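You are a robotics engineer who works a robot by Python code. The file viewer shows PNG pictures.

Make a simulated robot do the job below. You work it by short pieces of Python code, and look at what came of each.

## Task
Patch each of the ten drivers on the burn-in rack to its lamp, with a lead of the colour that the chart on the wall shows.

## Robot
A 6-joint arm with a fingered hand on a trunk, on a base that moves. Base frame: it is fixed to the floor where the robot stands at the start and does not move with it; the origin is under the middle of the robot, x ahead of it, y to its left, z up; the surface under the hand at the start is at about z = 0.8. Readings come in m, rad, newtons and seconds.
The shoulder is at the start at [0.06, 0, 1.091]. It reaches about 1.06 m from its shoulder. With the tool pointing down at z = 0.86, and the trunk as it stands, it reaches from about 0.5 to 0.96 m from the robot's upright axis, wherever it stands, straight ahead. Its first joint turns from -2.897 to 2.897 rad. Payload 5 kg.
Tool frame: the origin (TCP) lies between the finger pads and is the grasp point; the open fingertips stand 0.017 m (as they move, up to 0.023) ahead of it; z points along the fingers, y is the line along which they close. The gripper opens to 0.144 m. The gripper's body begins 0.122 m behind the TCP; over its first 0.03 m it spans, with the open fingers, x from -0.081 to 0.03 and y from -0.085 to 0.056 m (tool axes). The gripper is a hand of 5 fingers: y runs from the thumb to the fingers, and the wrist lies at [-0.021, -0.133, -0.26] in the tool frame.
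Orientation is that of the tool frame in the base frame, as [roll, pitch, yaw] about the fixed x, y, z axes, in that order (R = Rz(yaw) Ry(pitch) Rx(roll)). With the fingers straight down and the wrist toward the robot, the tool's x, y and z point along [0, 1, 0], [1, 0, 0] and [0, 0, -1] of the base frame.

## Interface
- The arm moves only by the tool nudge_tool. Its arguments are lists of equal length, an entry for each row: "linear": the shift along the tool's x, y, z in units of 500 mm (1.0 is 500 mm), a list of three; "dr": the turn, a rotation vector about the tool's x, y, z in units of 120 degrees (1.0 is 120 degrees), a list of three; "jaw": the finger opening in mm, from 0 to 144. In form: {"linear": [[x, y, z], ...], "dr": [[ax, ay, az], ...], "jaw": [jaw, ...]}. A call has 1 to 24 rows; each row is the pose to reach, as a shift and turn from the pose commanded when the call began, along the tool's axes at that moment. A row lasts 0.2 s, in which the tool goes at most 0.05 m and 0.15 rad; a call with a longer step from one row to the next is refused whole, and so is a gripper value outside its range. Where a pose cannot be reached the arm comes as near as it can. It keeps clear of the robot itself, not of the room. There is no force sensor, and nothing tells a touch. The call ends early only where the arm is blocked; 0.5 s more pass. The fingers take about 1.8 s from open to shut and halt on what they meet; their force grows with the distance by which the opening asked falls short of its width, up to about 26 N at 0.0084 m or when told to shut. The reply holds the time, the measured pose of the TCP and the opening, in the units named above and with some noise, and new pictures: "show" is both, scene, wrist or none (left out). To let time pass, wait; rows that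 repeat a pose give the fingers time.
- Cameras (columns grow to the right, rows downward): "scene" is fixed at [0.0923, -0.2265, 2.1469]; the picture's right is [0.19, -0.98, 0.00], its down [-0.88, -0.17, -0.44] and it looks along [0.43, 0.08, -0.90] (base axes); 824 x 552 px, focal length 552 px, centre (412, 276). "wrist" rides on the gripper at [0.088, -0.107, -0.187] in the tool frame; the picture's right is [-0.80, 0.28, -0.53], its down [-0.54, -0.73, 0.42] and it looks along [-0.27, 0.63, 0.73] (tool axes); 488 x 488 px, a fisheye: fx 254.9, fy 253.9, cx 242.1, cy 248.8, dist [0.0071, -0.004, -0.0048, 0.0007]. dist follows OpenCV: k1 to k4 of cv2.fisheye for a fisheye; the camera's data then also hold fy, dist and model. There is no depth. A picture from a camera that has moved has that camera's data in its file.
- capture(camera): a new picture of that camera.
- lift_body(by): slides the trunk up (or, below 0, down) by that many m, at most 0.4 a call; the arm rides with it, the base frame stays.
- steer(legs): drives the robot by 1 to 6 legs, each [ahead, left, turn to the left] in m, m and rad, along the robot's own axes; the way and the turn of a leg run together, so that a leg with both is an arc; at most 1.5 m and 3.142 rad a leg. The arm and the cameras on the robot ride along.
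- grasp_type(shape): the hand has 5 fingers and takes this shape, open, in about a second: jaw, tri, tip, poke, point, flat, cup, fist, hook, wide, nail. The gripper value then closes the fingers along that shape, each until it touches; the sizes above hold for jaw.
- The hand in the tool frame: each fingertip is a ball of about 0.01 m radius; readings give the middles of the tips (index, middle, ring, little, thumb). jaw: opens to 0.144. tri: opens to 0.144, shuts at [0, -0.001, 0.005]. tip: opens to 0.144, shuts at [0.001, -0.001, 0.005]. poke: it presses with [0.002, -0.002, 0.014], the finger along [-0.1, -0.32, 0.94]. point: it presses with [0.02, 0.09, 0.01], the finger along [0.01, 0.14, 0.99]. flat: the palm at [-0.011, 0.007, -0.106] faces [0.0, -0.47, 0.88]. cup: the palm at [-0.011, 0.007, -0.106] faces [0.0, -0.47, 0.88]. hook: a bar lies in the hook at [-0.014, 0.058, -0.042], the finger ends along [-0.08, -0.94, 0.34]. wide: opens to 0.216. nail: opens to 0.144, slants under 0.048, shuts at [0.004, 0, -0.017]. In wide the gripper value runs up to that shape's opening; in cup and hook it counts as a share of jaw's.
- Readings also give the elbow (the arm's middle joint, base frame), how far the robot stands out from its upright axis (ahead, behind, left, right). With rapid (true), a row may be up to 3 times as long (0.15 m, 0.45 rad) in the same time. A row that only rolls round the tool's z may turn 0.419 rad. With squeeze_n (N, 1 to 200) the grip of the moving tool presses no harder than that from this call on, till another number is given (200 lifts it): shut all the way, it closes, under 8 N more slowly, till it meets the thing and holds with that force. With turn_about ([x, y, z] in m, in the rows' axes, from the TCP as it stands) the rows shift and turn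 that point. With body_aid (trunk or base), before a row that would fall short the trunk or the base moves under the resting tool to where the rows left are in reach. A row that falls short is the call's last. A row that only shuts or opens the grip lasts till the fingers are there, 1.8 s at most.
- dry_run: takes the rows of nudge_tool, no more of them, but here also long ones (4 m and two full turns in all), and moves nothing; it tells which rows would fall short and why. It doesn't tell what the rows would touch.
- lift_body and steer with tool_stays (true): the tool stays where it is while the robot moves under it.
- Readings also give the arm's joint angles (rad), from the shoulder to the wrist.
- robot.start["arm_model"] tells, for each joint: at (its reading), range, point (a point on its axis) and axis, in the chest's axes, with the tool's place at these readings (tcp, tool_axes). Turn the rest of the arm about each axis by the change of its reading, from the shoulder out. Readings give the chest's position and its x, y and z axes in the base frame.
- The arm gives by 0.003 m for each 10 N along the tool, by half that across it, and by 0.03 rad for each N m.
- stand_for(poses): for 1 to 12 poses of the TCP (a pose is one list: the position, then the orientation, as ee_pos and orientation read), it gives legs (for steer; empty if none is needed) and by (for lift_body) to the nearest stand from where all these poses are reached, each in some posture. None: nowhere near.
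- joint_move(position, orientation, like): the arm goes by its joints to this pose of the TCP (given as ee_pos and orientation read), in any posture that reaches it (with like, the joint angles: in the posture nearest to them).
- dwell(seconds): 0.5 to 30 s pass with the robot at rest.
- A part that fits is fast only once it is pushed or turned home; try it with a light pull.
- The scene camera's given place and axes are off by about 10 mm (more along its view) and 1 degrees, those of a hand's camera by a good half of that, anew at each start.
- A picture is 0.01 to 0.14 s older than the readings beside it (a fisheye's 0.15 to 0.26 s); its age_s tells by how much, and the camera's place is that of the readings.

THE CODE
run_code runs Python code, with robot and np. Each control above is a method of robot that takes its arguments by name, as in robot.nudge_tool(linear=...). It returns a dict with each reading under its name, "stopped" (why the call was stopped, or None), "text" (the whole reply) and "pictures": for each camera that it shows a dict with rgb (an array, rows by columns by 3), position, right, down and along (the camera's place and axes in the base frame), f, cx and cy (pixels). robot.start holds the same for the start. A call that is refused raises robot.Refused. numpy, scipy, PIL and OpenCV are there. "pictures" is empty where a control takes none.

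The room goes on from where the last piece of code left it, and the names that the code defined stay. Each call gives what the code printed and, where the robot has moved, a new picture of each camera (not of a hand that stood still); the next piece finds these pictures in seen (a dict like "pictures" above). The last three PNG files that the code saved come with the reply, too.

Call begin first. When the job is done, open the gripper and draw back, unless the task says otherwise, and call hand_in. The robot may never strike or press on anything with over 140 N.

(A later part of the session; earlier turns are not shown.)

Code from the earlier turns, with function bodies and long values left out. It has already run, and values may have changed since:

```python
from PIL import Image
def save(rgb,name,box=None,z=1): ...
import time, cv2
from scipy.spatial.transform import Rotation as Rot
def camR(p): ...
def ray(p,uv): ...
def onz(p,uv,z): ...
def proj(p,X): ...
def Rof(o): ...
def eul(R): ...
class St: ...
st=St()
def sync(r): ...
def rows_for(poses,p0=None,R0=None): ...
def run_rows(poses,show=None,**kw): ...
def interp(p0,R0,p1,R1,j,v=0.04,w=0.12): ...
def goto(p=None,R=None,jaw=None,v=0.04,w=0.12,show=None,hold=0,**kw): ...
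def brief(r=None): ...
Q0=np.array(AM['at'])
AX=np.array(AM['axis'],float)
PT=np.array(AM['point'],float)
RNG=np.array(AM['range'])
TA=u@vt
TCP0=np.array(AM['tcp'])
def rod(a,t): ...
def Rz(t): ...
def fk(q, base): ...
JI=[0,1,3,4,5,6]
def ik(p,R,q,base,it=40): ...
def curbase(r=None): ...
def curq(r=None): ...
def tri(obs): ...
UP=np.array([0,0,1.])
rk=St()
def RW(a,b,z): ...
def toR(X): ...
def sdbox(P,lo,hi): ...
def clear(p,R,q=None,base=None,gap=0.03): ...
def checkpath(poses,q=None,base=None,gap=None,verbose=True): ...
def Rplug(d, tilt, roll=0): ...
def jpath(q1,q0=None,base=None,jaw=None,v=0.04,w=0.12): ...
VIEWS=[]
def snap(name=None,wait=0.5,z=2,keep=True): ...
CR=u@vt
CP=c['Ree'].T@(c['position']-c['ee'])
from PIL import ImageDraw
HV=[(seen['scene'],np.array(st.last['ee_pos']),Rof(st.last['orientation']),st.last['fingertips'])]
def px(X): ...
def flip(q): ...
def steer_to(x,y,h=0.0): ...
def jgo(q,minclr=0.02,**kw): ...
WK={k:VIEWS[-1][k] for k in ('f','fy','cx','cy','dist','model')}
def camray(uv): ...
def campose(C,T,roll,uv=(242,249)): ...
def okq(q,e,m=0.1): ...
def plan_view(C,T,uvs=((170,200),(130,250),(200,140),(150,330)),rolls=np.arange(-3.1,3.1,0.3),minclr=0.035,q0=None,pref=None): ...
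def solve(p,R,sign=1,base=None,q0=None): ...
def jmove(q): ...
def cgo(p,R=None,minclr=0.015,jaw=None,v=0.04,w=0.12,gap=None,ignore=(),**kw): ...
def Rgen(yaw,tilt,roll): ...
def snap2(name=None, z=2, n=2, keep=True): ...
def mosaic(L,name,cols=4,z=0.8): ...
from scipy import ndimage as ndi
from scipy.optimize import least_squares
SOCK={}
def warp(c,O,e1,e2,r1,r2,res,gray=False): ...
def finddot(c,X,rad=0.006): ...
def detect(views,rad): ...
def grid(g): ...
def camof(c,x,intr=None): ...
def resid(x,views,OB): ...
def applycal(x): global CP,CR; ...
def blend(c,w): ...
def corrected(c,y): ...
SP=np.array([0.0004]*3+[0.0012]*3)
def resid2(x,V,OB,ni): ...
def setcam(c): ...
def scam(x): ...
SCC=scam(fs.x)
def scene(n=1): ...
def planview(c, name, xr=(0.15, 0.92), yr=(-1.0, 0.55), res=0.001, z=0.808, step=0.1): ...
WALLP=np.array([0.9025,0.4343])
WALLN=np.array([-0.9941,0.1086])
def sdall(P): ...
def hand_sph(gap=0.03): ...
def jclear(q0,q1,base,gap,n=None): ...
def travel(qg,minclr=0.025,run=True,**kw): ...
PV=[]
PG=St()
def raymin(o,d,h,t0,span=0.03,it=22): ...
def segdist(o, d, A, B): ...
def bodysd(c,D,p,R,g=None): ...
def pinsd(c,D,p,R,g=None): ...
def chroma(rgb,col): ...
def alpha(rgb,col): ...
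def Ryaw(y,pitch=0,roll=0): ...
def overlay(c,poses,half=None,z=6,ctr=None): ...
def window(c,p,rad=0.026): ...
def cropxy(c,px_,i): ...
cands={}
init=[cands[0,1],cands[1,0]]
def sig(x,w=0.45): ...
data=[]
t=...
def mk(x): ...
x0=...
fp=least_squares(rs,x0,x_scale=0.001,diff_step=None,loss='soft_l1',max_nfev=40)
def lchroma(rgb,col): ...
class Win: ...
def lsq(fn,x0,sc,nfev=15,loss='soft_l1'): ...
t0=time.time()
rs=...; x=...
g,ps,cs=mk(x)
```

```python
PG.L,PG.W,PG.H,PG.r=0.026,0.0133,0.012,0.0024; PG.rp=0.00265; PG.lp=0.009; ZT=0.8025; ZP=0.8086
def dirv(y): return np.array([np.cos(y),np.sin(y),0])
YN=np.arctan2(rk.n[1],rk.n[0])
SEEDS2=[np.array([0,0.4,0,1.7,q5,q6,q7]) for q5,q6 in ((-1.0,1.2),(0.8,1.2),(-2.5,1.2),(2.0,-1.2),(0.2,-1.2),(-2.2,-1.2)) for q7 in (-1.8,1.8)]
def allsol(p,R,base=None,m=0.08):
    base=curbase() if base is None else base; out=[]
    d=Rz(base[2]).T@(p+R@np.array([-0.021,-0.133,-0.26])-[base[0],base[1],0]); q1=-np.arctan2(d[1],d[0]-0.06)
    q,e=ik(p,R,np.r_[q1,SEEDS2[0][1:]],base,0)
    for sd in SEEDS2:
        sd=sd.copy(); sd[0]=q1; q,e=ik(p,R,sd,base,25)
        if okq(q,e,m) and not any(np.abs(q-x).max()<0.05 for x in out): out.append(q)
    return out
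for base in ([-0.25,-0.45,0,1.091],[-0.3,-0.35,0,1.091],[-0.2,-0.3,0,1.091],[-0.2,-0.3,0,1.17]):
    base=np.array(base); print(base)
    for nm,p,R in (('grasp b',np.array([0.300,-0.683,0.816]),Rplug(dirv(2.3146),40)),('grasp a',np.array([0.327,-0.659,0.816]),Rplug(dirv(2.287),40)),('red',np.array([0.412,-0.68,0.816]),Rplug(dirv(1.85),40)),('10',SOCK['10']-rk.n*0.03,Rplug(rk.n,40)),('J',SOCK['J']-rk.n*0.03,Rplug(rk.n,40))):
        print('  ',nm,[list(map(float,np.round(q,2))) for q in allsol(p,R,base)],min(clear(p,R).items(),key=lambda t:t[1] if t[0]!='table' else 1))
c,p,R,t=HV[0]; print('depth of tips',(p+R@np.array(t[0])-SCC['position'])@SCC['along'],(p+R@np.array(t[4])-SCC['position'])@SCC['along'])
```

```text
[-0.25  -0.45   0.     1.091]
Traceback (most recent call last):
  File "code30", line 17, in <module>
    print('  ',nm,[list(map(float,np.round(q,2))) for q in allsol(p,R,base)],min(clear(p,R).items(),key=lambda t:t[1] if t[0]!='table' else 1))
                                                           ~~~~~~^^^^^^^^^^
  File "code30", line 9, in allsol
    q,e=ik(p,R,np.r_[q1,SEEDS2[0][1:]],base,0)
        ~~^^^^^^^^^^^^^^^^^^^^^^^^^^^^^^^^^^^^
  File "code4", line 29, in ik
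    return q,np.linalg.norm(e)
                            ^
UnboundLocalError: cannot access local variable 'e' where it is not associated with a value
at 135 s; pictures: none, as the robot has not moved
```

```python
def allsol(p,R,base=None,m=0.08):
    base=curbase() if base is None else base; out=[]
    d=Rz(base[2]).T@(p+R@np.array([-0.021,-0.133,-0.26])-[base[0],base[1],0]); q1=-np.arctan2(d[1],d[0]-0.06)
    for sd in SEEDS2:
        sd=sd.copy(); sd[0]=q1; q,e=ik(p,R,sd,base,25)
        if okq(q,e,m) and not any(np.abs(q-x).max()<0.05 for x in out): out.append(q)
    return out
def fq(q): return '['+' '.join('%.2f'%q[i] for i in JI)+']'
for base in ([-0.25,-0.45,0,1.091],[-0.3,-0.35,0,1.091],[-0.2,-0.3,0,1.091],[-0.2,-0.3,0,1.17]):
    base=np.array(base); print(base)
    for nm,p,R in (('grasp b',np.array([0.300,-0.683,0.816]),Rplug(dirv(2.3146),40)),('grasp a',np.array([0.327,-0.659,0.816]),Rplug(dirv(2.287),40)),('red',np.array([0.412,-0.68,0.816]),Rplug(dirv(1.85),40)),('10',SOCK['10']-rk.n*0.03,Rplug(rk.n,40)),('J',SOCK['J']-rk.n*0.03,Rplug(rk.n,40))):
        print('  ',nm,[fq(q) for q in allsol(p,R,base)],min(clear(p,R).items(),key=lambda t:t[1] if t[0]!='table' else 1))
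c,p,R,t=HV[0]; print('depth of tips',(p+R@np.array(t[0])-SCC['position'])@SCC['along'],(p+R@np.array(t[4])-SCC['position'])@SCC['along'])
```

```text
[-0.25  -0.45   0.     1.091]
   grasp b ['[0.73 1.12 1.08 0.09 1.92 -2.08]', '[0.73 1.12 1.08 -1.81 -1.92 2.30]'] ('rack', 0.087)
   grasp a ['[0.68 1.12 1.07 0.16 1.86 -2.01]', '[0.68 1.12 1.08 -1.80 -1.86 2.32]'] ('rack', 0.056)
   red ['[0.70 1.11 1.10 0.52 1.52 -1.65]', '[0.70 1.11 1.10 -1.74 -1.52 2.38]'] ('sheet', 0.043)
   10 ['[-0.45 0.48 2.22 2.39 -1.25 0.79]'] ('rack', 0.03)
   J ['[-0.54 0.38 2.06 2.64 -1.47 0.66]'] ('rack', 0.03)
[-0.3   -0.35   0.     1.091]
   grasp b [] ('rack', 0.087)
   grasp a [] ('rack', 0.056)
   red [] ('sheet', 0.043)
   10 ['[-0.18 0.51 2.17 2.16 -1.13 0.68]'] ('rack', 0.03)
   J ['[-0.30 0.39 2.04 -1.45 1.31 2.91]', '[-0.30 0.39 2.04 2.43 -1.31 0.51]'] ('rack', 0.03)
[-0.2   -0.3    0.     1.091]
   grasp b [] ('rack', 0.087)
   grasp a ['[0.88 1.51 0.33 -0.29 2.48 -2.29]', '[0.88 1.51 0.34 -1.49 -2.48 2.79]'] ('rack', 0.056)
   red ['[0.90 1.48 0.39 0.20 1.99 -1.70]', '[0.90 1.48 0.39 -1.63 -1.98 2.75]'] ('sheet', 0.043)
   10 ['[-0.08 0.34 2.49 -1.77 1.05 -2.88]', '[-0.08 0.34 2.49 1.93 -1.05 0.83]'] ('rack', 0.03)
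   J ['[-0.24 0.16 2.38 2.31 -1.22 0.57]'] ('rack', 0.03)
[-0.2  -0.3   0.    1.17]
   grasp b [] ('rack', 0.087)
   grasp a [] ('rack', 0.056)
   red [] ('sheet', 0.043)
   10 ['[-0.08 0.61 2.42 -1.93 1.05 -2.61]', '[-0.08 0.61 2.42 1.77 -1.05 1.09]'] ('rack', 0.03)
   J ['[-0.24 0.38 2.38 2.15 -1.13 0.79]'] ('rack', 0.03)
depth of tips 0.34398638665042713 0.379509637979479
at 135 s; pictures: none, as the robot has not moved
```

```python
def switch_to(qg,zs=1.30):
    # change the wrist posture high in free air, near the goal
    base=curbase(); p,R=fk(curq(),base)[:2]
    def high(q):
        p,R=fk(q,base)[:2]; best=None
        for z in (zs,zs+0.08,zs-0.05):
          for dx in (0,-0.1,0.08,-0.2):
            pp=np.array([min(p[0],0.45)+dx,p[1],max(z,p[2])]); qq=q.copy(); ok=True
            for t in np.linspace(0,1,6)[1:]:
                qq,e=ik(p+(pp-p)*t,R,qq,base)
            if okq(qq,e,0.06) and qq[5]*q[5]>0 and min(clear(pp,R,qq,base).values())>0.12: return qq
        qq=np.array(q); qq[1]=min(q[1],0.0); qq[3]=1.5; return qq
    qa=high(curq()); qb=high(np.array(qg)); travel(qa); jmove(qb)
def reach(p,R,sign=None,pick=None,minclr=0.025,**kw):
    sols=allsol(p,R); q0=curq()
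    if sign: sols=[q for q in sols if q[5]*sign>0]
    if not sols: raise RuntimeError('not reachable')
    sols.sort(key=lambda q:np.linalg.norm(q-q0)+3*(q[5]*q0[5]<0)); q=sols[0]
    if q[5]*q0[5]<0: switch_to(q)
    travel(q,minclr=minclr,**kw); return goto(p,R)
def fit_table(c,xy,yaw,col,z=None,free=False,rounds=2,occf=None):
    z=ZP if z is None else z; x=np.array([xy[0],xy[1],yaw,0,0,0.])
    def pose(x): return np.array([x[0],x[1],z+x[3]]),Ryaw(x[2],x[4],x[5])
    for it in range(rounds):
        w=Win(c,pose(x)[0],col,0.03 if it==0 else 0.024); occ=HMg(c)[w.y0:w.y1,w.x0:w.x1]; w.prep(*pose(x),band=7 if it==0 else 3.5,occ=occ)
        if free: r_=lsq(lambda x:np.r_[w.res(*pose(x))*0.5,x[3]/0.0007,x[4]/0.05,x[5]/0.05],x,[0.001,0.001,0.05,0.001,0.05,0.05],10); x=r_.x
        else: r_=lsq(lambda y:w.res(*pose(np.r_[y,0,0,0]))*0.5,x[:3],[0.001,0.001,0.05],10); x[:3]=r_.x
    p,R=pose(x); return p,R,np.sqrt(np.mean(w.res(p,R)**2))
def HMg(c,pad=1.0):
    # picture mask of the thumb and the hand, from the fingertip readings
    if 'hm' in c: return c['hm']
    if c.get('model')!='fisheye': return np.zeros(c['rgb'].shape[:2],bool)
    T=np.array(c['tips']); U,Vv=np.meshgrid(np.arange(195,300),np.arange(245,395)); cc=dict(WK,position=CP,right=CR[:,0],down=CR[:,1],along=CR[:,2])
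    D=ray(cc,np.stack([U.ravel(),Vv.ravel()],1)); m=np.zeros(len(D),bool); th=T[4]
    for A,B,r in ((th,th+[0.001,-0.006,-0.024],0.0105),(th+[0.001,-0.006,-0.024],th+[0.003,-0.025,-0.055],0.013)):
        f_,t=segdist(CP,D,A,B); m|=(f_-r)/t*255<pad
    M=np.zeros((488,488),bool); M[245:395,195:300]=m.reshape(U.shape)
    hm=Image.new('L',(488,488),0); ImageDraw.Draw(hm).polygon([(300,205),(325,174),(350,174),(488,250),(488,488),(400,440),(385,350),(295,375),(268,345),(270,320),(285,285)],fill=255)
    c['hm']=M|(np.array(hm)>0); return c['hm']
def coarse(c,p,col,rad=0.016):
    # centroid of the colour blob near p, on the plug plane
    res=0.0007; im,A,B,uv=warp(c,np.array([p[0],p[1],ZP+0.001]),np.array([1.,0,0]),np.array([0,1.,0]),(-0.05,0.05),(-0.05,0.05),res)
    ch=chroma(im,col); m=(ch>max(18,0.3*np.percentile(ch[np.hypot(A,B)<0.025],97))).astype(np.uint8)
    m=cv2.morphologyEx(m,cv2.MORPH_OPEN,cv2.getStructuringElement(cv2.MORPH_ELLIPSE,(13,13))); lab,n=ndi.label(m); best=None
    for k in range(1,n+1):
        a,b=A[lab==k],B[lab==k]; dd=np.hypot(a.mean(),b.mean())
        if best is None or dd<best[0]: best=(dd,np.array([p[0]+a.mean(),p[1]+b.mean()]))
    return best[1] if best and best[0]<rad else np.array(p[:2])
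GP=np.array([0.0003,-0.0005,0.005])
def grasp_pose(P,yaw,tilt=40,back=0.003,side=0.0,h=0.0100):
    d=dirv(yaw); R=Rplug(d,tilt); g=np.array([P[0],P[1],ZT+h])-d*back+R[:,1]*side
    return g-R@GP,R
def yawof(R): return np.arctan2(R[1,0],R[0,0])
Pb=np.array([0.3001,-0.6833]); yb=2.3146
p,R=grasp_pose(Pb,yb)
goto(jaw=26)
reach(p+UP*0.03-dirv(yb)*0.04,R,sign=1); c=snap2(); brief()
t0=time.time(); pp,RR,e=fit_table(c,coarse(c,Pb,'y'),yb,'y'); print(pp,yawof(RR),e,time.time()-t0)
im=overlay(c,[(pp,RR)],half=70,z=6); Image.fromarray(im).save('a.png')
```

```text
t 149.3 pos [ 0.3312 -0.7174  0.8468] ori [3.14, -0.701, 2.311] gap 0.0245 q [0.731, 1.248, 0.0, 0.747, -0.031, 2.154, -2.084] chest [-0.2501, -0.448, 1.0904]
[ 0.3011 -0.6822  0.8086] 2.314640200922775 0.5520499770882888 0.7315115928649902
at 149 s; pictures: scene, wrist, a.png
```

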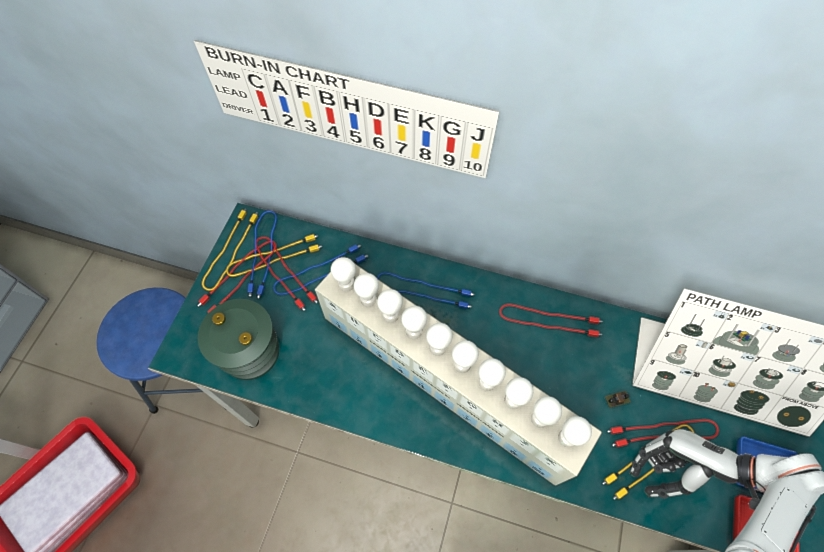

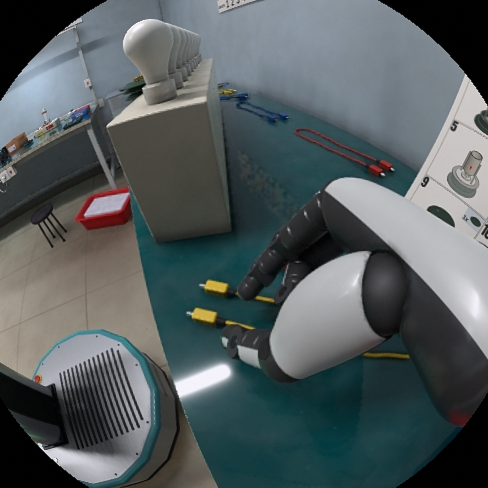

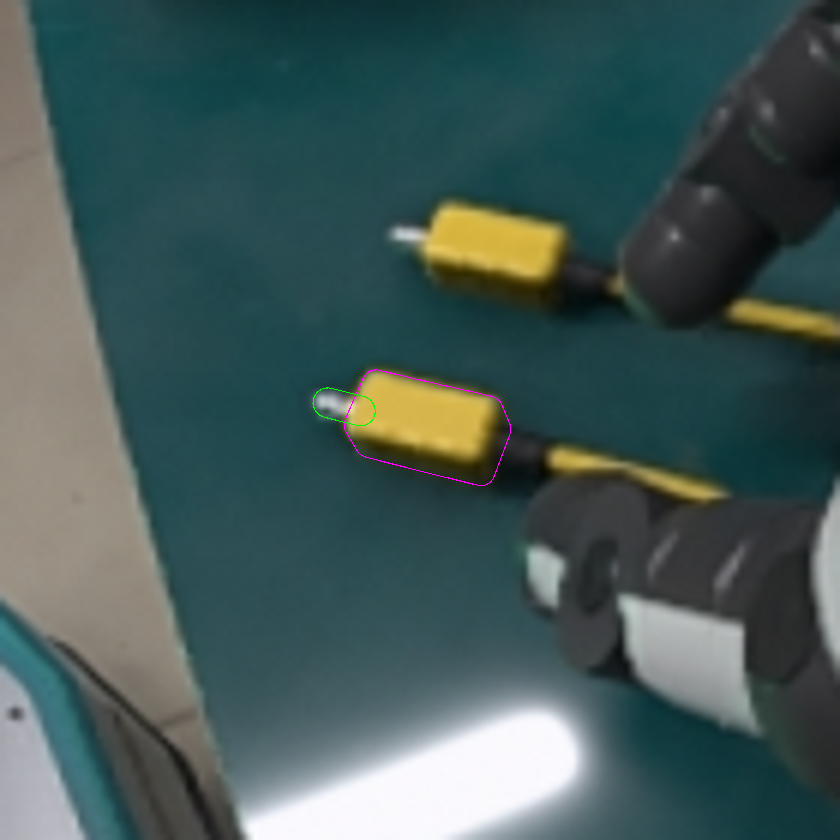

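```python
def crop(c,ctr=(238,305),half=45,z=8):
    x,y=ctr; return np.array(Image.fromarray(c['rgb']).crop((x-half,y-half,x+half,y+half)).resize((2*half*z,2*half*z),Image.BICUBIC))
p,R=grasp_pose(pp,yawof(RR),side=-0.0015,h=0.0105)
goto(p+UP*0.018,R,jaw=22,v=0.02,hold=1); print(st.err,st.last['finger_gap'])
IM=[]
for dz in (0.005,0.002,0.0005,-0.0005):
    r=goto(p+UP*dz,v=0.005,hold=1); print(dz,st.err,st.erra,r['finger_gap'],r['fingertips'][0],r['fingertips'][4])
c0=snap2(); IM.append(crop(c0))
r=goto(jaw=0,hold=1,squeeze_n=200); print(st.err,r['finger_gap'],r['fingertips'][0],r['fingertips'][4])
c1=snap2(); IM.append(crop(c1)); mosaic(IM,'a.png',cols=2,z=1)
```

```text
[ 0.0004 -0.0005 -0.0011] 0.0195
0.005 [-0.0001  0.001  -0.0009] [ 0.0039  0.003  -0.004 ] 0.0193 [-0.0001, 0.0209, 0.0051] [0.0, -0.0233, 0.0052]
0.002 [-0.001  -0.0017  0.0006] [ 0.0009  0.0003 -0.006 ] 0.0193 [-0.0001, 0.0209, 0.0051] [0.0, -0.0233, 0.0052]
0.0005 [-0.0015 -0.0018  0.0007] [ 0.0009  0.0003 -0.006 ] 0.0222 [-0.0001, 0.0209, 0.0051] [0.0014, -0.0221, 0.0038]
-0.0005 [ 0.0002 -0.001   0.0023] [-0.0002  0.0015 -0.0056] 0.019 [-0.0001, 0.0209, 0.0051] [0.001, -0.0218, 0.0049]
[ 0.0013 -0.0012  0.0017] 0.004 [0.0018, 0.0107, 0.0062] [0.0014, -0.0187, 0.0046]
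at 157 s; pictures: scene, wrist, a.png
```

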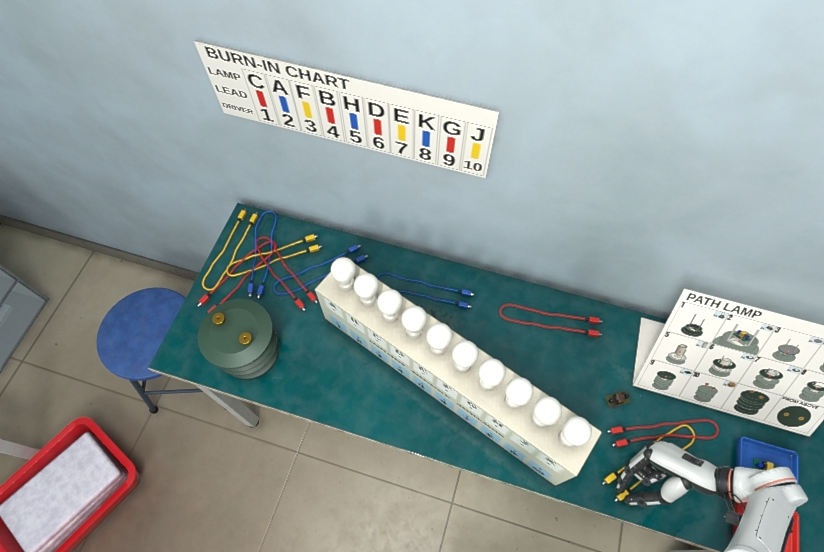

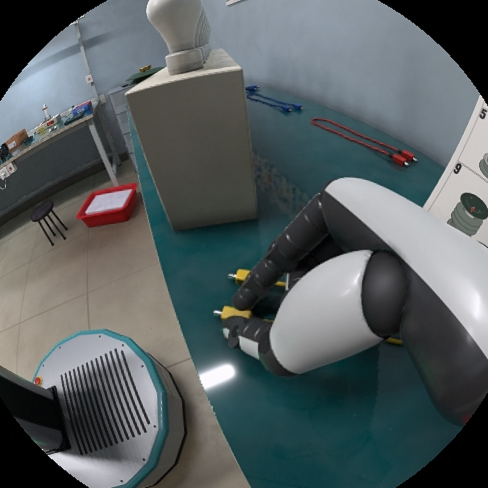

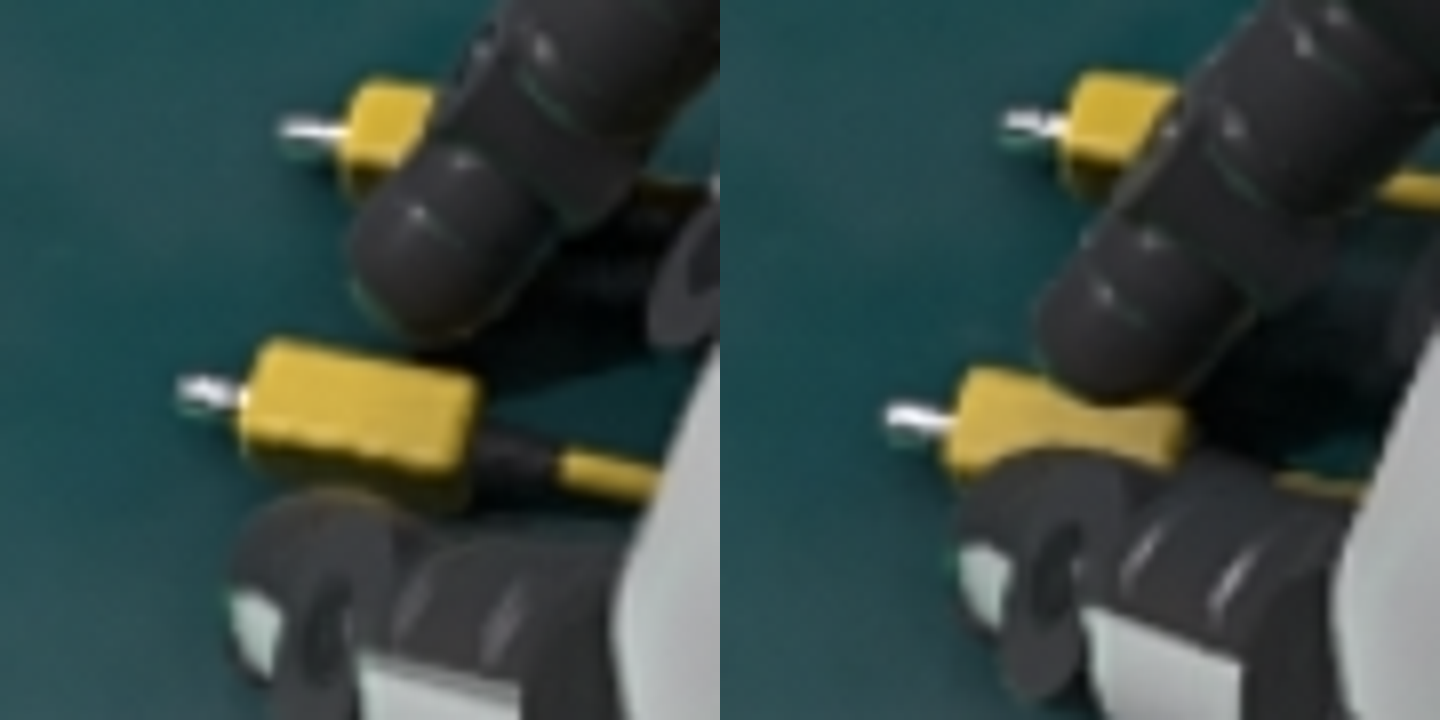

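```python
IM=[]
for dz in (0.004,0.015):
    r=goto(p+UP*dz,v=0.004,hold=1); print(dz,st.err,r['finger_gap'],r['fingertips'][0],r['fingertips'][4])
    c1=snap2(); IM.append(crop(c1))
mosaic(IM,'a.png',cols=2,z=1)
```

```text
0.004 [ 0.001  -0.0003  0.0002] 0.0065 [0.0021, 0.0109, 0.0058] [0.0003, -0.0179, 0.0041]
0.015 [ 0.0004 -0.001   0.0007] 0.0078 [0.0021, 0.0109, 0.0058] [0.002, -0.018, 0.0034]
at 161 s; pictures: scene, wrist, a.png
```

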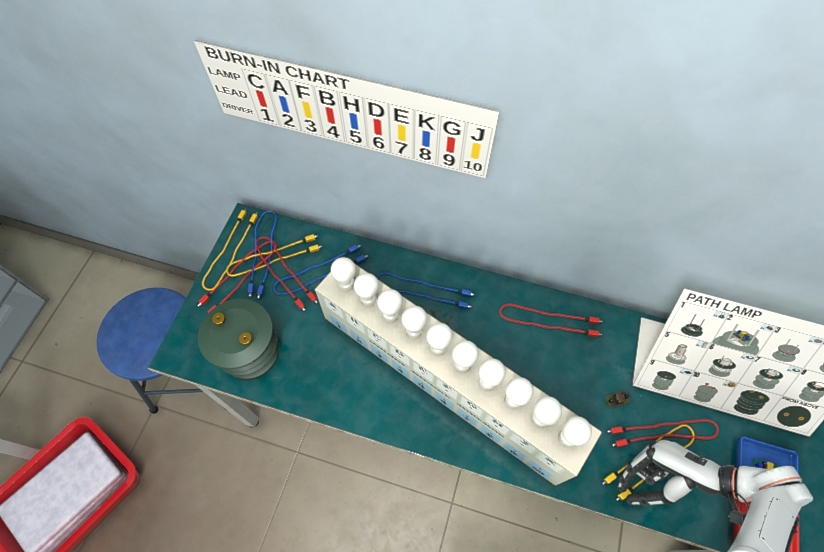

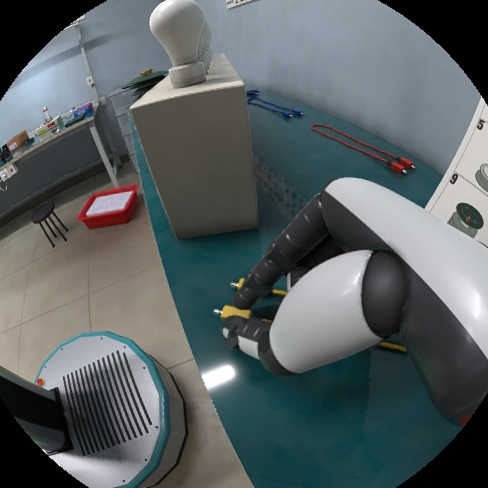

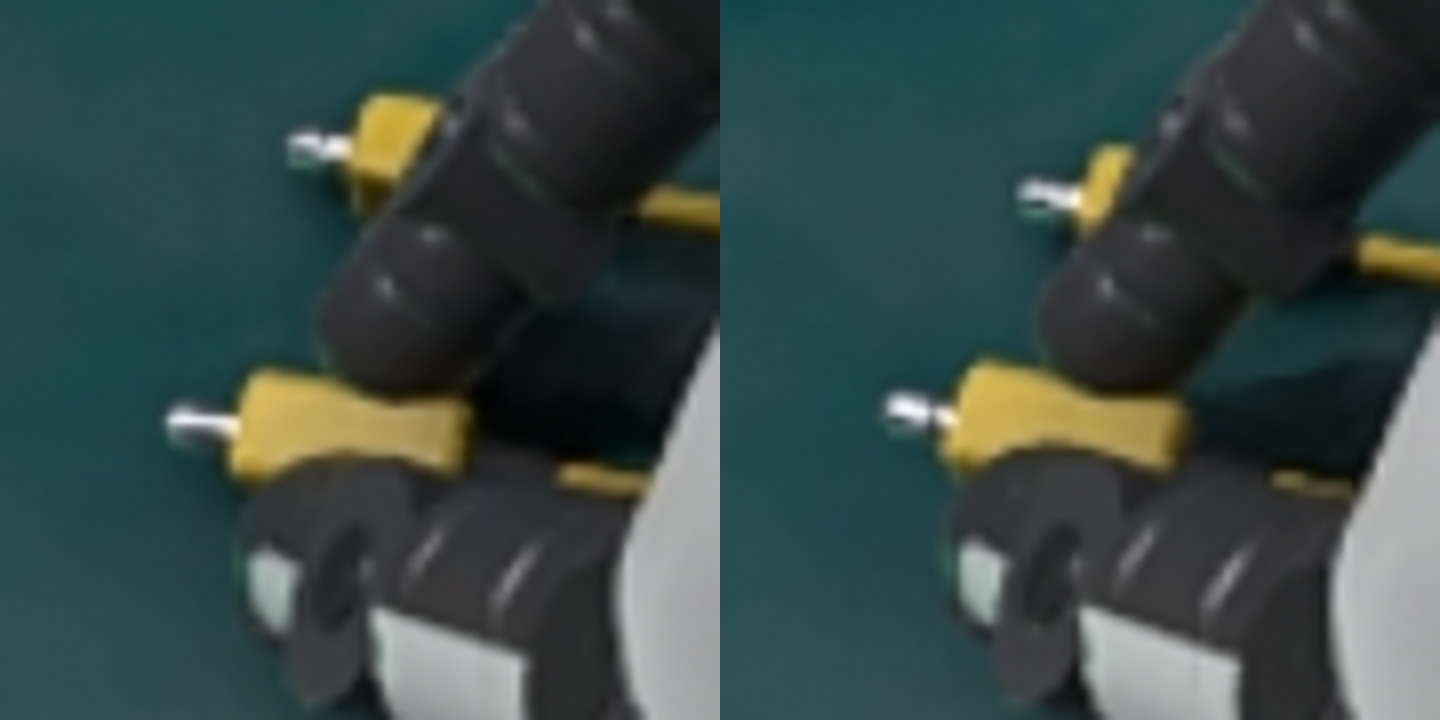

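```python
def toolcam(c):
    d=dict(WK,position=CP,right=CR[:,0],down=CR[:,1],along=CR[:,2],rgb=c['rgb']); return d
def handocc(c,w,col):
    # dark grey pixels of the fingers near the plug, grown by one pixel
    rgb=c['rgb'][w.y0:w.y1,w.x0:w.x1].astype(float); T=np.array(c['tips']); D=w.Dc@CR.T
    near=np.zeros(w.sh,bool)
    for A,B,r in ((T[4],T[4]+[0.001,-0.004,-0.024],0.0135),(T[4]+[0.001,-0.004,-0.024],T[4]+[0.003,-0.025,-0.055],0.016),(T[0],T[0]+[0,0.015,-0.02],0.0112)):
        f_,t=segdist(CP,D,A,B); near|=(f_<r).reshape(w.sh)
    ch=np.abs(lchroma(rgb,col)); grey=(ch<14)&(np.abs(rgb[...,0]-rgb[...,1])<14)
    return ndi.binary_dilation(near&grey,iterations=2)
def fit_hand(c,col,p0,R0,Wp=None,Wr=None,rounds=2):
    # plug pose in the tool frame; priors: Wp (3x3, 1/sd) on the shift, Wr on the turn about the plug's axes
    tc=toolcam(c); x=np.zeros(6); Wp=np.eye(3)/0.001 if Wp is None else Wp; Wr=np.array([1/0.08,1/0.1,1/0.1]) if Wr is None else Wr
    pose=lambda x:(p0+x[:3],R0@Rot.from_rotvec(x[3:]).as_matrix())
    for it in range(rounds):
        w=Win(tc,pose(x)[0],col); occ=handocc(c,w,col); w.prep(*pose(x),band=5 if it==0 else 3,occ=occ)
        r_=lsq(lambda x:np.r_[w.res(*pose(x))*0.5,Wp@x[:3],Wr*x[3:]],x,[0.001]*3+[0.05]*3,12); x=r_.x
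    p,R=pose(x); c['w']=w; return p,R,np.sqrt(np.mean(w.res(p,R)**2))
def tipof(p,R): return p+R[:,0]*(PG.L/2+PG.lp-PG.rp)
RT=Rplug([1,0,0],40).T   # plug axes in the tool frame for the nominal grasp
def rel(R): return np.degrees(Rot.from_matrix(RT.T@R).as_rotvec()).round(1)
cA,cB,cC=VIEWS[-3:]
p0=cA['Ree'].T@(pp-cA['ee']); R0=cA['Ree'].T@RR; print('before',p0,rel(R0))
upt=cA['Ree'].T@UP
p0[1]=-0.0035
Wp=np.array([R0[:,0]/0.003,R0[:,1]/0.002,upt/0.0003])
ph,Rh,e=fit_hand(cA,'y',p0,R0,Wp); print(ph,rel(Rh),e,tipof(ph,Rh),np.mean(cA['tips'][[0,4]],0))
out=[overlay(toolcam(cA),[(ph,Rh)],half=30,z=10)]
for c in (cB,cC):
    p2,R2,e=fit_hand(c,'y',ph,Rh,np.eye(3)/0.0005); print(p2,rel(R2),e,tipof(p2,R2),np.mean(c['tips'][[0,4]],0)); out.append(overlay(toolcam(c),[(p2,R2)],half=30,z=10))
mosaic(out,'a.png',cols=3,z=0.9)
```

```text
before [0.0004 0.0011 0.01  ] [-0.1  0.   0.1]
[ 0.0004 -0.0034  0.0102] [-6.2  8.4  1.5] 1.400748816831004 [ 0.0132 -0.0037  0.0247] [ 0.0014 -0.0042  0.0047]
[-0.0001 -0.0036  0.0102] [-16.6   7.5  -1.5] 1.4032503929636917 [ 0.013  -0.0027  0.0243] [ 0.0014 -0.0035  0.0049]
[ 0.0005 -0.0034  0.0104] [-14.7   9.6  -5.8] 1.203279582576714 [ 0.0131 -0.001   0.0248] [ 0.002  -0.0035  0.0046]
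at 161 s; pictures: a.png
```

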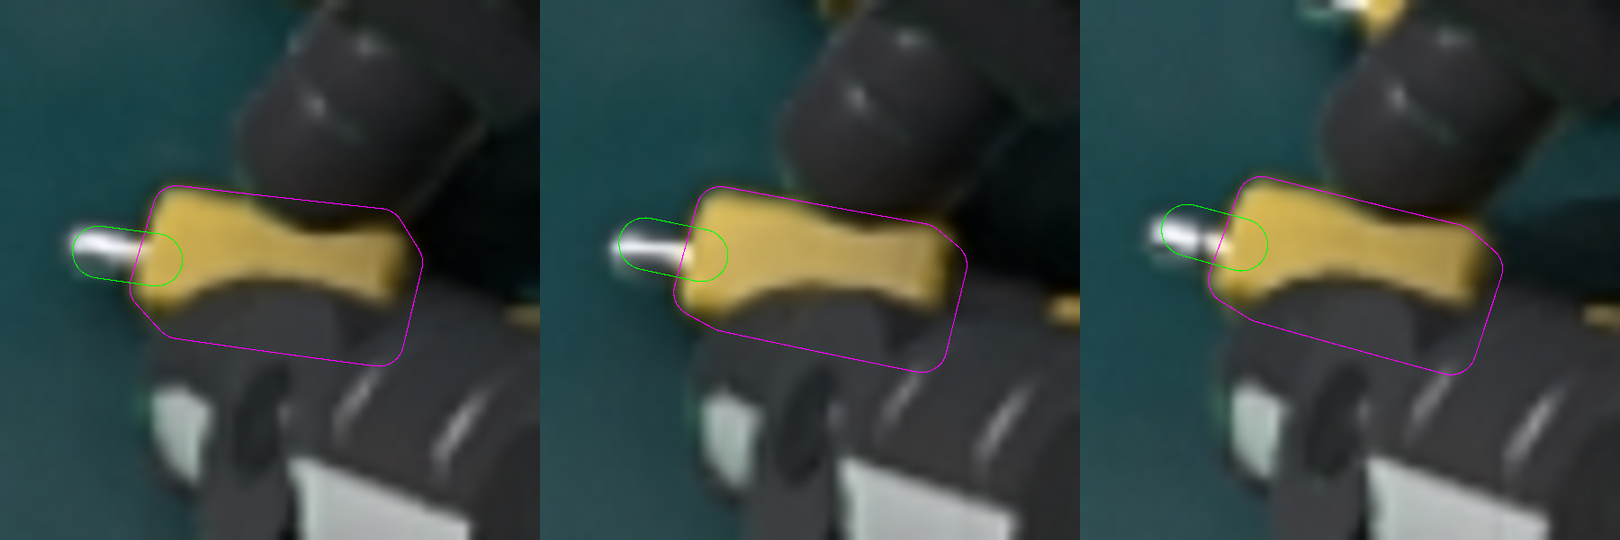

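```python
HP,HR=p2.copy(),R2.copy()
def margin(q): return min(np.minimum(q-RNG[:,0],RNG[:,1]-q)[JI].min(),abs(q[5])-0.15)
def wps_rows(wps,p0=None,y0=None,v=0.03,w=0.1,jaw=None):
    # waypoints (pos, yaw deg, tilt, roll); yaw is interpolated as a number, so the turn's direction is mine
    out=[]; j=st.jaw if jaw is None else jaw
    for (pa,*A),(pb,*B) in zip(wps[:-1],wps[1:]):
        pa,pb,A,B=map(np.array,(pa,pb,A,B)); n=int(max(1,np.ceil(np.linalg.norm(pb-pa)/v),np.ceil(np.radians(np.abs(B-A).sum())/w)))
        for k in range(1,n+1):
            C=A+(B-A)*k/n; out.append((pa+(pb-pa)*k/n,Rplug(dirv(np.radians(C[0])),C[1],C[2] if len(C)>2 else 0),j))
    return out
def follow(ps,q,base,clr=True):
    ms=[];cl=[];Q=[]
    for p,R,j in ps:
        q2,e=ik(p,R,q,base,15); ms.append(margin(q2) if e<1e-3 and np.abs(q2-q).max()<0.6 else -1); q=q2; Q.append(q)
        if clr: cl.append(min(clear(p,R,q,base,0.012).values()))
    return np.array(ms),np.array(cl),Q
YD=np.degrees(YN); y0=np.degrees(yawof(st.R))
wps=[(st.p,y0,40),(st.p+[0,0,0.05],y0,40),([0.22,-0.60,0.90],90,40),([0.20,-0.50,0.90],30,40),(SOCK['10']-rk.n*0.06+UP*0.02,YD,40),(SOCK['10']-rk.n*0.02,YD,40),(SOCK['J']-rk.n*0.02,YD,40)]
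ps=wps_rows(wps); print(len(ps))
for base in (curbase(),[-0.25,-0.45,0,1.17],[-0.3,-0.35,0,1.17],[-0.25,-0.3,0,1.17],[-0.3,-0.25,0,1.17],[-0.35,-0.45,0,1.17]):
    base=np.array(base); k0=0
    sol=[]
    while not sol and k0<len(ps): sol=[q for q in allsol(*ps[k0][:2],base) if q[5]>0]; k0+=0 if sol else 4
    ms,cl,Q=follow(ps[k0:],sol[0],base); print(base,k0,np.round(ms[::2],2),cl.min(),fq(Q[-1]))
```

```text
37
[-0.2502 -0.4479 -0.0048  1.0904] 0 [ 0.87  0.97  1.03  0.77  0.53  0.32  0.14 -1.   -1.   -1.   -1.   -1.   -1.   -1.   -1.   -1.   -1.   -1.    0.06] 0.02 [-0.52 0.39 2.04 -1.37 1.46 2.94]
[-0.25 -0.45  0.    1.17] 0 [ 0.84  0.97  1.04  0.79  0.55  0.35  0.17  0.   -1.   -1.   -1.   -1.   -1.   -1.   -1.    0.33  0.42  0.46  0.34] 0.02 [-0.52 0.56 2.03 2.53 -1.35 0.75]
[-0.3  -0.35  0.    1.17] 4 [ 0.86  1.06  0.94  0.7   0.5   0.32  0.15  0.01 -1.   -1.   -1.   -1.   -1.   -1.    0.1  -1.   -1.  ] 0.02 [-0.28 0.58 2.01 -1.50 1.22 -3.00]
[-0.25 -0.3   0.    1.17] 4 [ 0.83  1.03  1.    0.75  0.55  0.36  0.18  0.02 -1.   -1.   -1.   -1.   -1.   -1.   -1.   -1.   -1.  ] 0.02 [-1.72 -1.47 2.57 2.86 2.85 -3.00]
[-0.3  -0.25  0.    1.17] 8 [ 1.03  1.02  0.79  0.58  0.38  0.22  0.08  0.03 -1.   -1.   -1.   -1.   -1.   -1.   -1.  ] 0.02 [-0.92 -0.05 2.57 2.86 1.96 -2.79]
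[-0.35 -0.45  0.    1.17] 4 [ 0.96  1.08  0.8   0.57  0.39  0.22  0.09 -1.   -1.   -1.   -1.   -1.   -1.   -1.   -1.   -1.   -1.  ] 0.02 [-0.43 0.72 1.73 -1.40 1.39 -3.00]
at 161 s; pictures: none, as the robot has not moved
```

```python
goto(p+UP*0.001,v=0.004,hold=1); goto(jaw=24,hold=1); goto(p+UP*0.03,v=0.01); goto(p+UP*0.03-dirv(yb)*0.04,v=0.02)
c=snap2(); pp,RR,e=fit_table(c,coarse(c,Pb,'y'),yb,'y'); print(pp,yawof(RR),e)
Image.fromarray(overlay(c,[(pp,RR)],half=50,z=6)).save('a.png')
for base in (curbase(),[-0.25,-0.45,0,1.17],[-0.3,-0.40,0,1.09],[-0.35,-0.45,0,1.09]):
    base=np.array(base); sol=[q for q in allsol(*ps[0][:2],base) if q[5]<0]
    if not sol: continue
    ms,cl,Q=follow(ps,sol[0],base); print(base,np.round(ms[::2],2),cl.min(),fq(Q[-1]))
```

```text
[ 0.2969 -0.6851  0.8086] 2.3104345709798073 0.5259398701512095
[-0.2501 -0.448  -0.0048  1.0904] [ 0.62  0.66  0.77  0.77  0.53  0.32  0.14 -1.   -1.   -1.   -1.   -1.   -1.   -1.   -1.   -1.   -1.   -1.   -1.  ] 0.02 [0.67 -1.47 2.57 -2.86 -0.19 3.00]
[-0.25 -0.45  0.    1.17] [ 0.72  0.78  0.91  0.79  0.55  0.35  0.17  0.   -1.   -1.   -1.   -1.   -1.   -1.   -1.    0.33  0.42  0.46  0.34] 0.02 [-0.52 0.56 2.03 2.53 -1.35 0.75]
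at 166 s; pictures: scene, wrist, a.png
```

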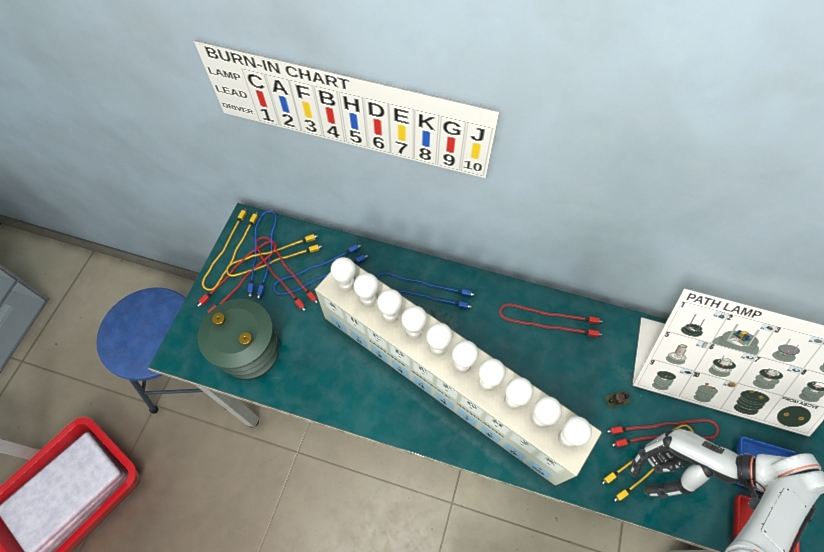

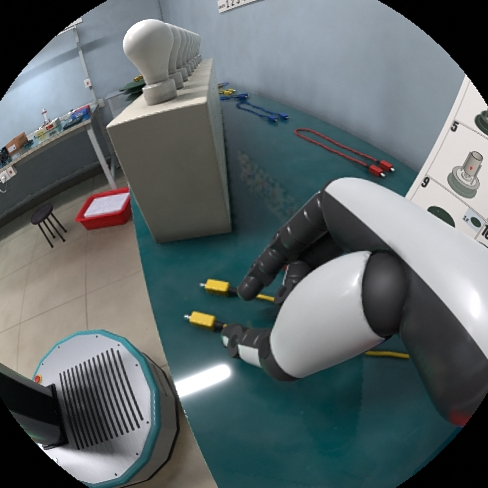

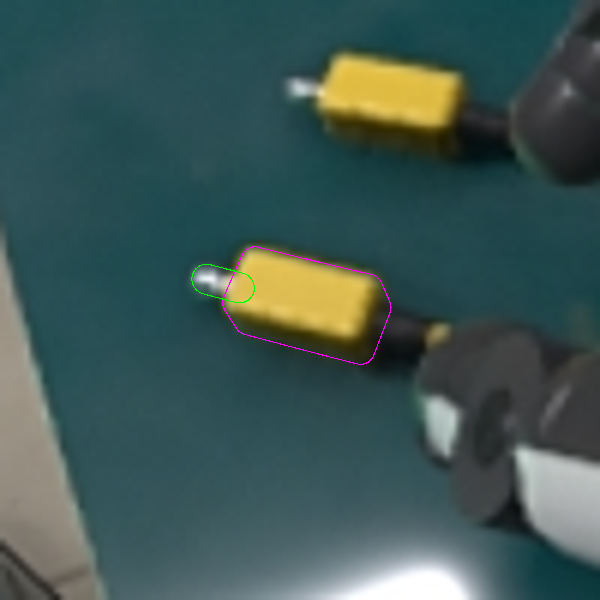

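```python
WT=TA.T@(PT[5]-TCP0); _h=np.array([np.cos(-Q0[0]),np.sin(-Q0[0]),0])
_l1=PT[3]-PT[1]; _l2=PT[5]-PT[3]; L1=np.hypot(_l1@_h,_l1[2]); L2=np.hypot(_l2@_h,_l2[2]); E1=np.arctan2(_l1[2],_l1@_h); E2=np.arctan2(_l2[2],_l2@_h)
def rodv(a,t): return Rot.from_rotvec(np.asarray(t).reshape(-1,1)*a).as_matrix()
wrap=lambda x:(x+np.pi)%(2*np.pi)-np.pi
def aik(P,RS,B,sign):
    # P (n,3), RS (n,3,3), B (n,4) -> q (n,7), margin (n)
    P=np.atleast_2d(P); RS=np.asarray(RS).reshape(-1,3,3); B=np.atleast_2d(B); n=max(len(P),len(B))
    P=np.broadcast_to(P,(n,3)); RS=np.broadcast_to(RS,(n,3,3)); B=np.broadcast_to(B,(n,4))
    Rb=rodv(UP,B[:,2]); W=np.einsum('nji,nj->ni',Rb,P+RS@WT-B[:,[0,1,3]])-PT[1]
    q=np.zeros((n,7)); q[:,0]=-np.arctan2(W[:,1],W[:,0]); r=np.hypot(W[:,0],W[:,1]); d=np.hypot(r,W[:,2])
    cb=(d*d-L1*L1-L2*L2)/(2*L1*L2); bend=np.arccos(np.clip(cb,-1,1)); e1=np.arctan2(W[:,2],r)+np.arctan2(L2*np.sin(bend),L1+L2*np.cos(bend))
    q[:,1]=Q0[1]+E1-e1; q[:,3]=Q0[3]+bend-(E1-E2)
    R3=Rb@rodv(AX[0],q[:,0]-Q0[0])@rodv(AX[1],q[:,1]-Q0[1]+q[:,3]-Q0[3]); M=R3.transpose(0,2,1)@RS@TA.T
    v=M@AX[6]; c6=(v@AX[4]-0.25)/0.75; q[:,5]=sign*np.arccos(np.clip(c6,-1,1)); R6=rodv(AX[5],q[:,5]-Q0[5]); w=R6@AX[6]
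    def ang(a,u,v):
        u=u-np.outer(u@a,a); v=v-np.outer(v@a,a); return np.arctan2(np.cross(u,v)@a,(u*v).sum(1))
    d5=ang(AX[4],w,v); q[:,4]=wrap(Q0[4]+d5); R7=(rodv(AX[4],d5)@R6).transpose(0,2,1)@M
    e=np.cross(AX[6],[0,1.,0]); q[:,6]=wrap(Q0[6]+ang(AX[6],np.broadcast_to(e,(n,3)),R7@e))
    m=np.minimum(np.minimum(q-RNG[:,0],RNG[:,1]-q)[:,JI].min(1),np.abs(q[:,5])-0.15); m=np.minimum(m,q[:,3]-0.35)
    m[(np.abs(cb)>1)|(c6<-1)]=-1
    return q,m
q,m=aik(st.p,st.R,curbase(),1); print(q,curq(),m)
def allsol(p,R,base=None,m=0.08):
    base=curbase() if base is None else base; out=[]
    for sg in (1,-1):
        q,mm=aik(p,R,base,sg)
        if mm[0]>m: out.append(ik(p,R,q[0],base,5)[0])
    return out
def base_ok(x,y):
    # base disc of 0.32 m against the table's front line (the column is at the rear), the side wall, the tray, the bench
    t=(np.array([x,y])-WALLP)@WALLN-0.527
    return t>0.27 and y>-0.62 and y<0.36 and x>-0.62 and np.hypot(x+0.838,y+0.52)>0.42
BASES=np.array([[x,y,0,z] for x in np.arange(-0.6,0.11,0.05) for y in np.arange(-0.6,0.36,0.05) for z in (1.0,1.09,1.16) if base_ok(x,y)])
def margins(ps,sign,B=None):
    B=BASES if B is None else B; Ms=[];Qs=[]
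    for p,R,j in ps:
        q,m=aik(p,R,B,sign); Ms.append(m); Qs.append(q)
    Ms=np.array(Ms); Qs=np.array(Qs); jump=np.abs(np.diff(Qs,axis=0)).max(2); Ms[1:][(jump>0.7)&(Ms[:-1]>0)]=-1
    return Ms,Qs
t0=time.time()
for sg in (1,-1):
    Ms,Qs=margins(ps,sg); k=np.argsort(-Ms.min(0))[:4]; print(sg,[(BASES[i].round(2).tolist(),Ms[:,i].min().round(2)) for i in k])
    # one change of stand
    F=np.minimum.accumulate(Ms,0); Bk=np.minimum.accumulate(Ms[::-1],0)[::-1]; sc=np.minimum(F.max(1),Bk.max(1)); k=sc.argmax(); print('  split',k,sc[k],BASES[F[k].argmax()],BASES[Bk[k].argmax()])
print(time.time()-t0)
```

```text
[[ 0.7281  1.25    0.      0.745  -0.033   2.1533 -2.0839]] [ 0.731  1.246  0.     0.75  -0.03   2.152 -2.084] [0.395]
1 [([-0.35, -0.6, 0.0, 1.09], np.float64(-0.13)), ([-0.35, -0.55, 0.0, 1.09], np.float64(-0.13)), ([-0.4, -0.6, 0.0, 1.09], np.float64(-0.14)), ([-0.4, -0.55, 0.0, 1.09], np.float64(-0.15))]
  split 18 0.03968444393073822 [ 0.   -0.25  0.    1.  ] [-0.55  0.05  0.    1.  ]
-1 [([-0.4, -0.55, 0.0, 1.09], np.float64(0.05)), ([-0.4, -0.6, 0.0, 1.16], np.float64(0.04)), ([-0.4, -0.6, 0.0, 1.09], np.float64(-0.01)), ([-0.35, -0.6, 0.0, 1.16], np.float64(-0.04))]
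  split 11 0.41527235521216865 [ 0.   -0.25  0.    1.16] [-0.4  -0.15  0.    1.16]
0.20578527450561523
at 166 s; pictures: none, as the robot has not moved
```

```python
def base_ok(x,y):
    t=(np.array([x,y])-WALLP)@WALLN-0.527
    return t>0.30 and y>-0.58 and y<0.36 and x>-0.62 and np.hypot(x+0.838,y+0.52)>0.45 and np.hypot(x-0.388,y-0.45)>0.42
BASES=np.array([[x,y,0,z] for x in np.arange(-0.6,0.11,0.05) for y in np.arange(-0.55,0.36,0.05) for z in (1.0,1.09,1.16) if base_ok(x,y)])
def armclr(q,B):
    hd=B[:,2]-q[:,0]; h=np.stack([np.cos(hd),np.sin(hd),0*hd],1); S=B[:,[0,1,3]]+np.stack([np.cos(B[:,2]),np.sin(B[:,2]),0*hd],1)*PT[1][0]
    e1=E1-(q[:,1]-Q0[1]); e2=E2-(q[:,1]-Q0[1])-(q[:,3]-Q0[3])
    E=S+L1*(h*np.cos(e1)[:,None]+UP*np.sin(e1)[:,None]); W=E+L2*(h*np.cos(e2)[:,None]+UP*np.sin(e2)[:,None]); m=np.full(len(q),9.)
    for X,r in ((E,0.085),((S+E)/2,0.08),(E*0.75+W*0.25,0.08),(E*0.5+W*0.5,0.07),(E*0.25+W*0.75,0.06)):
        m=np.minimum(m,np.min(list(sdall(X).values()),0)-r)
    return m
def margins(ps,sign,B=None):
    B=BASES if B is None else B; Ms=[];Qs=[]
    for p,R,j in ps:
        q,m=aik(p,R,B,sign); m[armclr(q,B)<0.03]=-1; Ms.append(m); Qs.append(q)
    Ms=np.array(Ms); Qs=np.array(Qs)
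    if len(ps)>1:
        jump=np.abs(np.diff(Qs,axis=0)).max(2); Ms[1:][(jump>0.6)&(Ms[:-1]>0)]=-1
    return Ms,Qs
def slide_ok(p,R,b0,b1,sign,thr=0.05):
    # trunk first, then the base, with the tool at rest
    bm=np.r_[b0[:3],b1[3]]; B=np.vstack([np.linspace(b0,bm,5),np.linspace(bm,b1,16)]); q,m=aik(p,R,B,sign)
    return m.min()>thr and np.abs(np.diff(q,axis=0)).max()<0.6 and armclr(q,B).min()>0.025
def plan_bases(ps,sign,free_start=False,lock=(0,0),thrs=(0.3,0.2,0.12,0.06),zs=None):
    b0=curbase(); B=np.vstack([b0,BASES if zs is None else BASES[np.isin(BASES[:,3],zs)]]); Ms,Qs=margins(ps,sign,B); n=len(ps)
    dist=np.linalg.norm(B[:,None,:2]-B[None,:,:2],axis=2); dz=np.abs(B[:,None,3]-B[None,:,3])>0.02
    T=1+dist*1.5+0.7*dz; np.fill_diagonal(T,0); best=None
    for thr in thrs:
        ban=set()
        for tr in range(40):
            okm=Ms>thr
            if not free_start: okm[:lock[0]+3,0]=Ms[:lock[0]+3,0]>0.02
            pen=np.where(okm,0.05*np.clip(0.5-Ms,0,None),np.inf)
            C=(0.4*T[0] if free_start else np.r_[0,np.full(len(B)-1,np.inf)]).copy(); arg=[]
            if not np.isfinite(C+pen[0]).any(): break
            for k in range(n):
                C=C+pen[k]; a=np.arange(len(B))
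                if lock[0]<=k<n-1-lock[1] or (k==0 and n==1 and not free_start):
                    I=np.where(np.isfinite(C))[0]; J=np.where(Ms[k]>thr)[0]
                    if len(I) and len(J):
                        X=C[I,None]+T[np.ix_(I,J)]+10*(np.abs(Qs[k][I][:,None,[4,6]]-Qs[k][J][None,:,[4,6]]).max(2)>2.2)
                        for (kk,i,j) in ban:
                            if abs(kk-k)<=2: X[np.ix_(dist[i,I]<0.08,dist[j,J]<0.08)]+=100*(I[dist[i,I]<0.08][:,None]!=J[dist[j,J]<0.08][None,:])
                        m=X.argmin(0); v=X.min(0); up=v<C[J]; C[J[up]]=v[up]; a[J[up]]=I[m[up]]
                arg.append(a)
            if not np.isfinite(C).any() or C.min()>9.9: break
            j=int(C.argmin()); plan=[]; good=True
            for k in range(n-1,-1,-1):
                i=int(arg[k][j])
                if i!=j:
                    plan.insert(0,(k,B[j]))
                    if not slide_ok(*ps[k][:2],B[i],B[j],sign): ban.add((k,i,j)); good=False
                    j=i
            if good:
                sc=C.min()+(0.3-thr)*5
                if best is None or sc<best[0]: best=(round(float(sc),2),thr,B[j],plan)
                break
        if best is not None and len(best[3])==0: break
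    return best
def handclr(ps,gap=0.014):
    w={}
    for p,R,j in ps:
        for k,v in clear(p,R,gap=gap).items(): w[k]=min(w.get(k,9),v)
    return w
def setbase(b,stay=False):
    c=curbase(); kw=dict(tool_stays=True) if stay else {}
    p0,R0=st.p.copy(),st.R.copy()
    if abs(b[3]-c[3])>0.015:
        r=robot.lift_body(by=float(b[3]-c[3]),**kw); sync(r)
        if r['stopped']: print(r['text']); raise RuntimeError('lift')
    if np.linalg.norm(np.array(b[:2])-c[:2])>0.015:
        d=Rz(c[2]).T@np.array([b[0]-c[0],b[1]-c[1],0]); r=robot.steer(legs=[[float(d[0]),float(d[1]),float(b[2]-c[2])]],**kw); sync(r)
        if r['stopped']: print(r['text']); raise RuntimeError('steer')
    if stay: print('  tool moved by',st.p-p0,'base',curbase())
def run_plan(ps,plan):
    i=0
    for k,b in plan:
        if k+1>i: run_rows(ps[i:k+1])
        setbase(b,True); i=k+1
    if i<len(ps): run_rows(ps[i:])
def park(z=1.2):
    # hand high and clear before the base drives
    base=curbase(); q=curq(); p,R=fk(q,base)[:2]
    if p[2]>z-0.02: return
    for dx in (0,-0.05,0.05,-0.1,-0.15,0.1):
        qq,m=aik(np.array([p[0]+dx,p[1],z]),R,base,np.sign(q[5]))
        if m[0]>0.05 and np.abs(qq[0]-q).max()<2 and jclear(q,qq[0],base,st.jaw/1000)>min(0.02,min(clear(p,R,q,base,st.jaw/1000).values())-0.002): return run_rows(jpath(qq[0]))
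    qq=q.copy(); qq[1]-=0.6; qq[3]=max(qq[3],1.3); return travel(qq)
def go_hover(p,R,b,sign):
    c=curbase()
    if np.linalg.norm(np.array(b[:2])-c[:2])>0.015 or abs(b[3]-c[3])>0.015:
        park(1.22+max(0,c[3]-b[3]))
        # check the hand against the walls and lamps on the base's way
        for tr in range(4):
            q=curq(); m=min(min(clear(*fk(q,bb)[:2],q,bb).values()) for bb in np.linspace(curbase(),b,10))
            if m>0.04: break
            qq=q.copy(); qq[1]-=0.3; qq[3]=min(2.2,qq[3]+0.25); travel(qq)
        else: raise RuntimeError('not clear for driving')
        setbase(b)
    return reach(p,R,sign)
p,R=grasp_pose(pp,yawof(RR)); y0=np.degrees(yawof(RR))
wps=[(p+UP*0.03-dirv(yb)*0.04,y0,40),(p,y0,40),(p+[0,0,0.06],y0,40),([0.22,-0.60,0.90],90,40),([0.20,-0.50,0.90],30,40),(SOCK['10']-rk.n*0.06+UP*0.02,YD,40),(SOCK['10']-rk.n*0.02,YD,40)]
ps=wps_rows(wps); t0=time.time(); pl=plan_bases(ps,-1,True,lock=(5,2)); print(pl,len(ps),handclr(ps),time.time()-t0)
```

```text
(1.98, 0.2, array([-0.2501, -0.448 , -0.0048,  1.0904]), [(10, array([-0.4 , -0.25,  0.  ,  1.09]))]) 35 {'table': 0.009, 'rack': 0.02, 'lamps': 0.054, 'plamp': 0.46, 'wall': 0.084, 'sheet': 0.102} 0.48232197761535645
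at 166 s; pictures: none, as the robot has not moved
```

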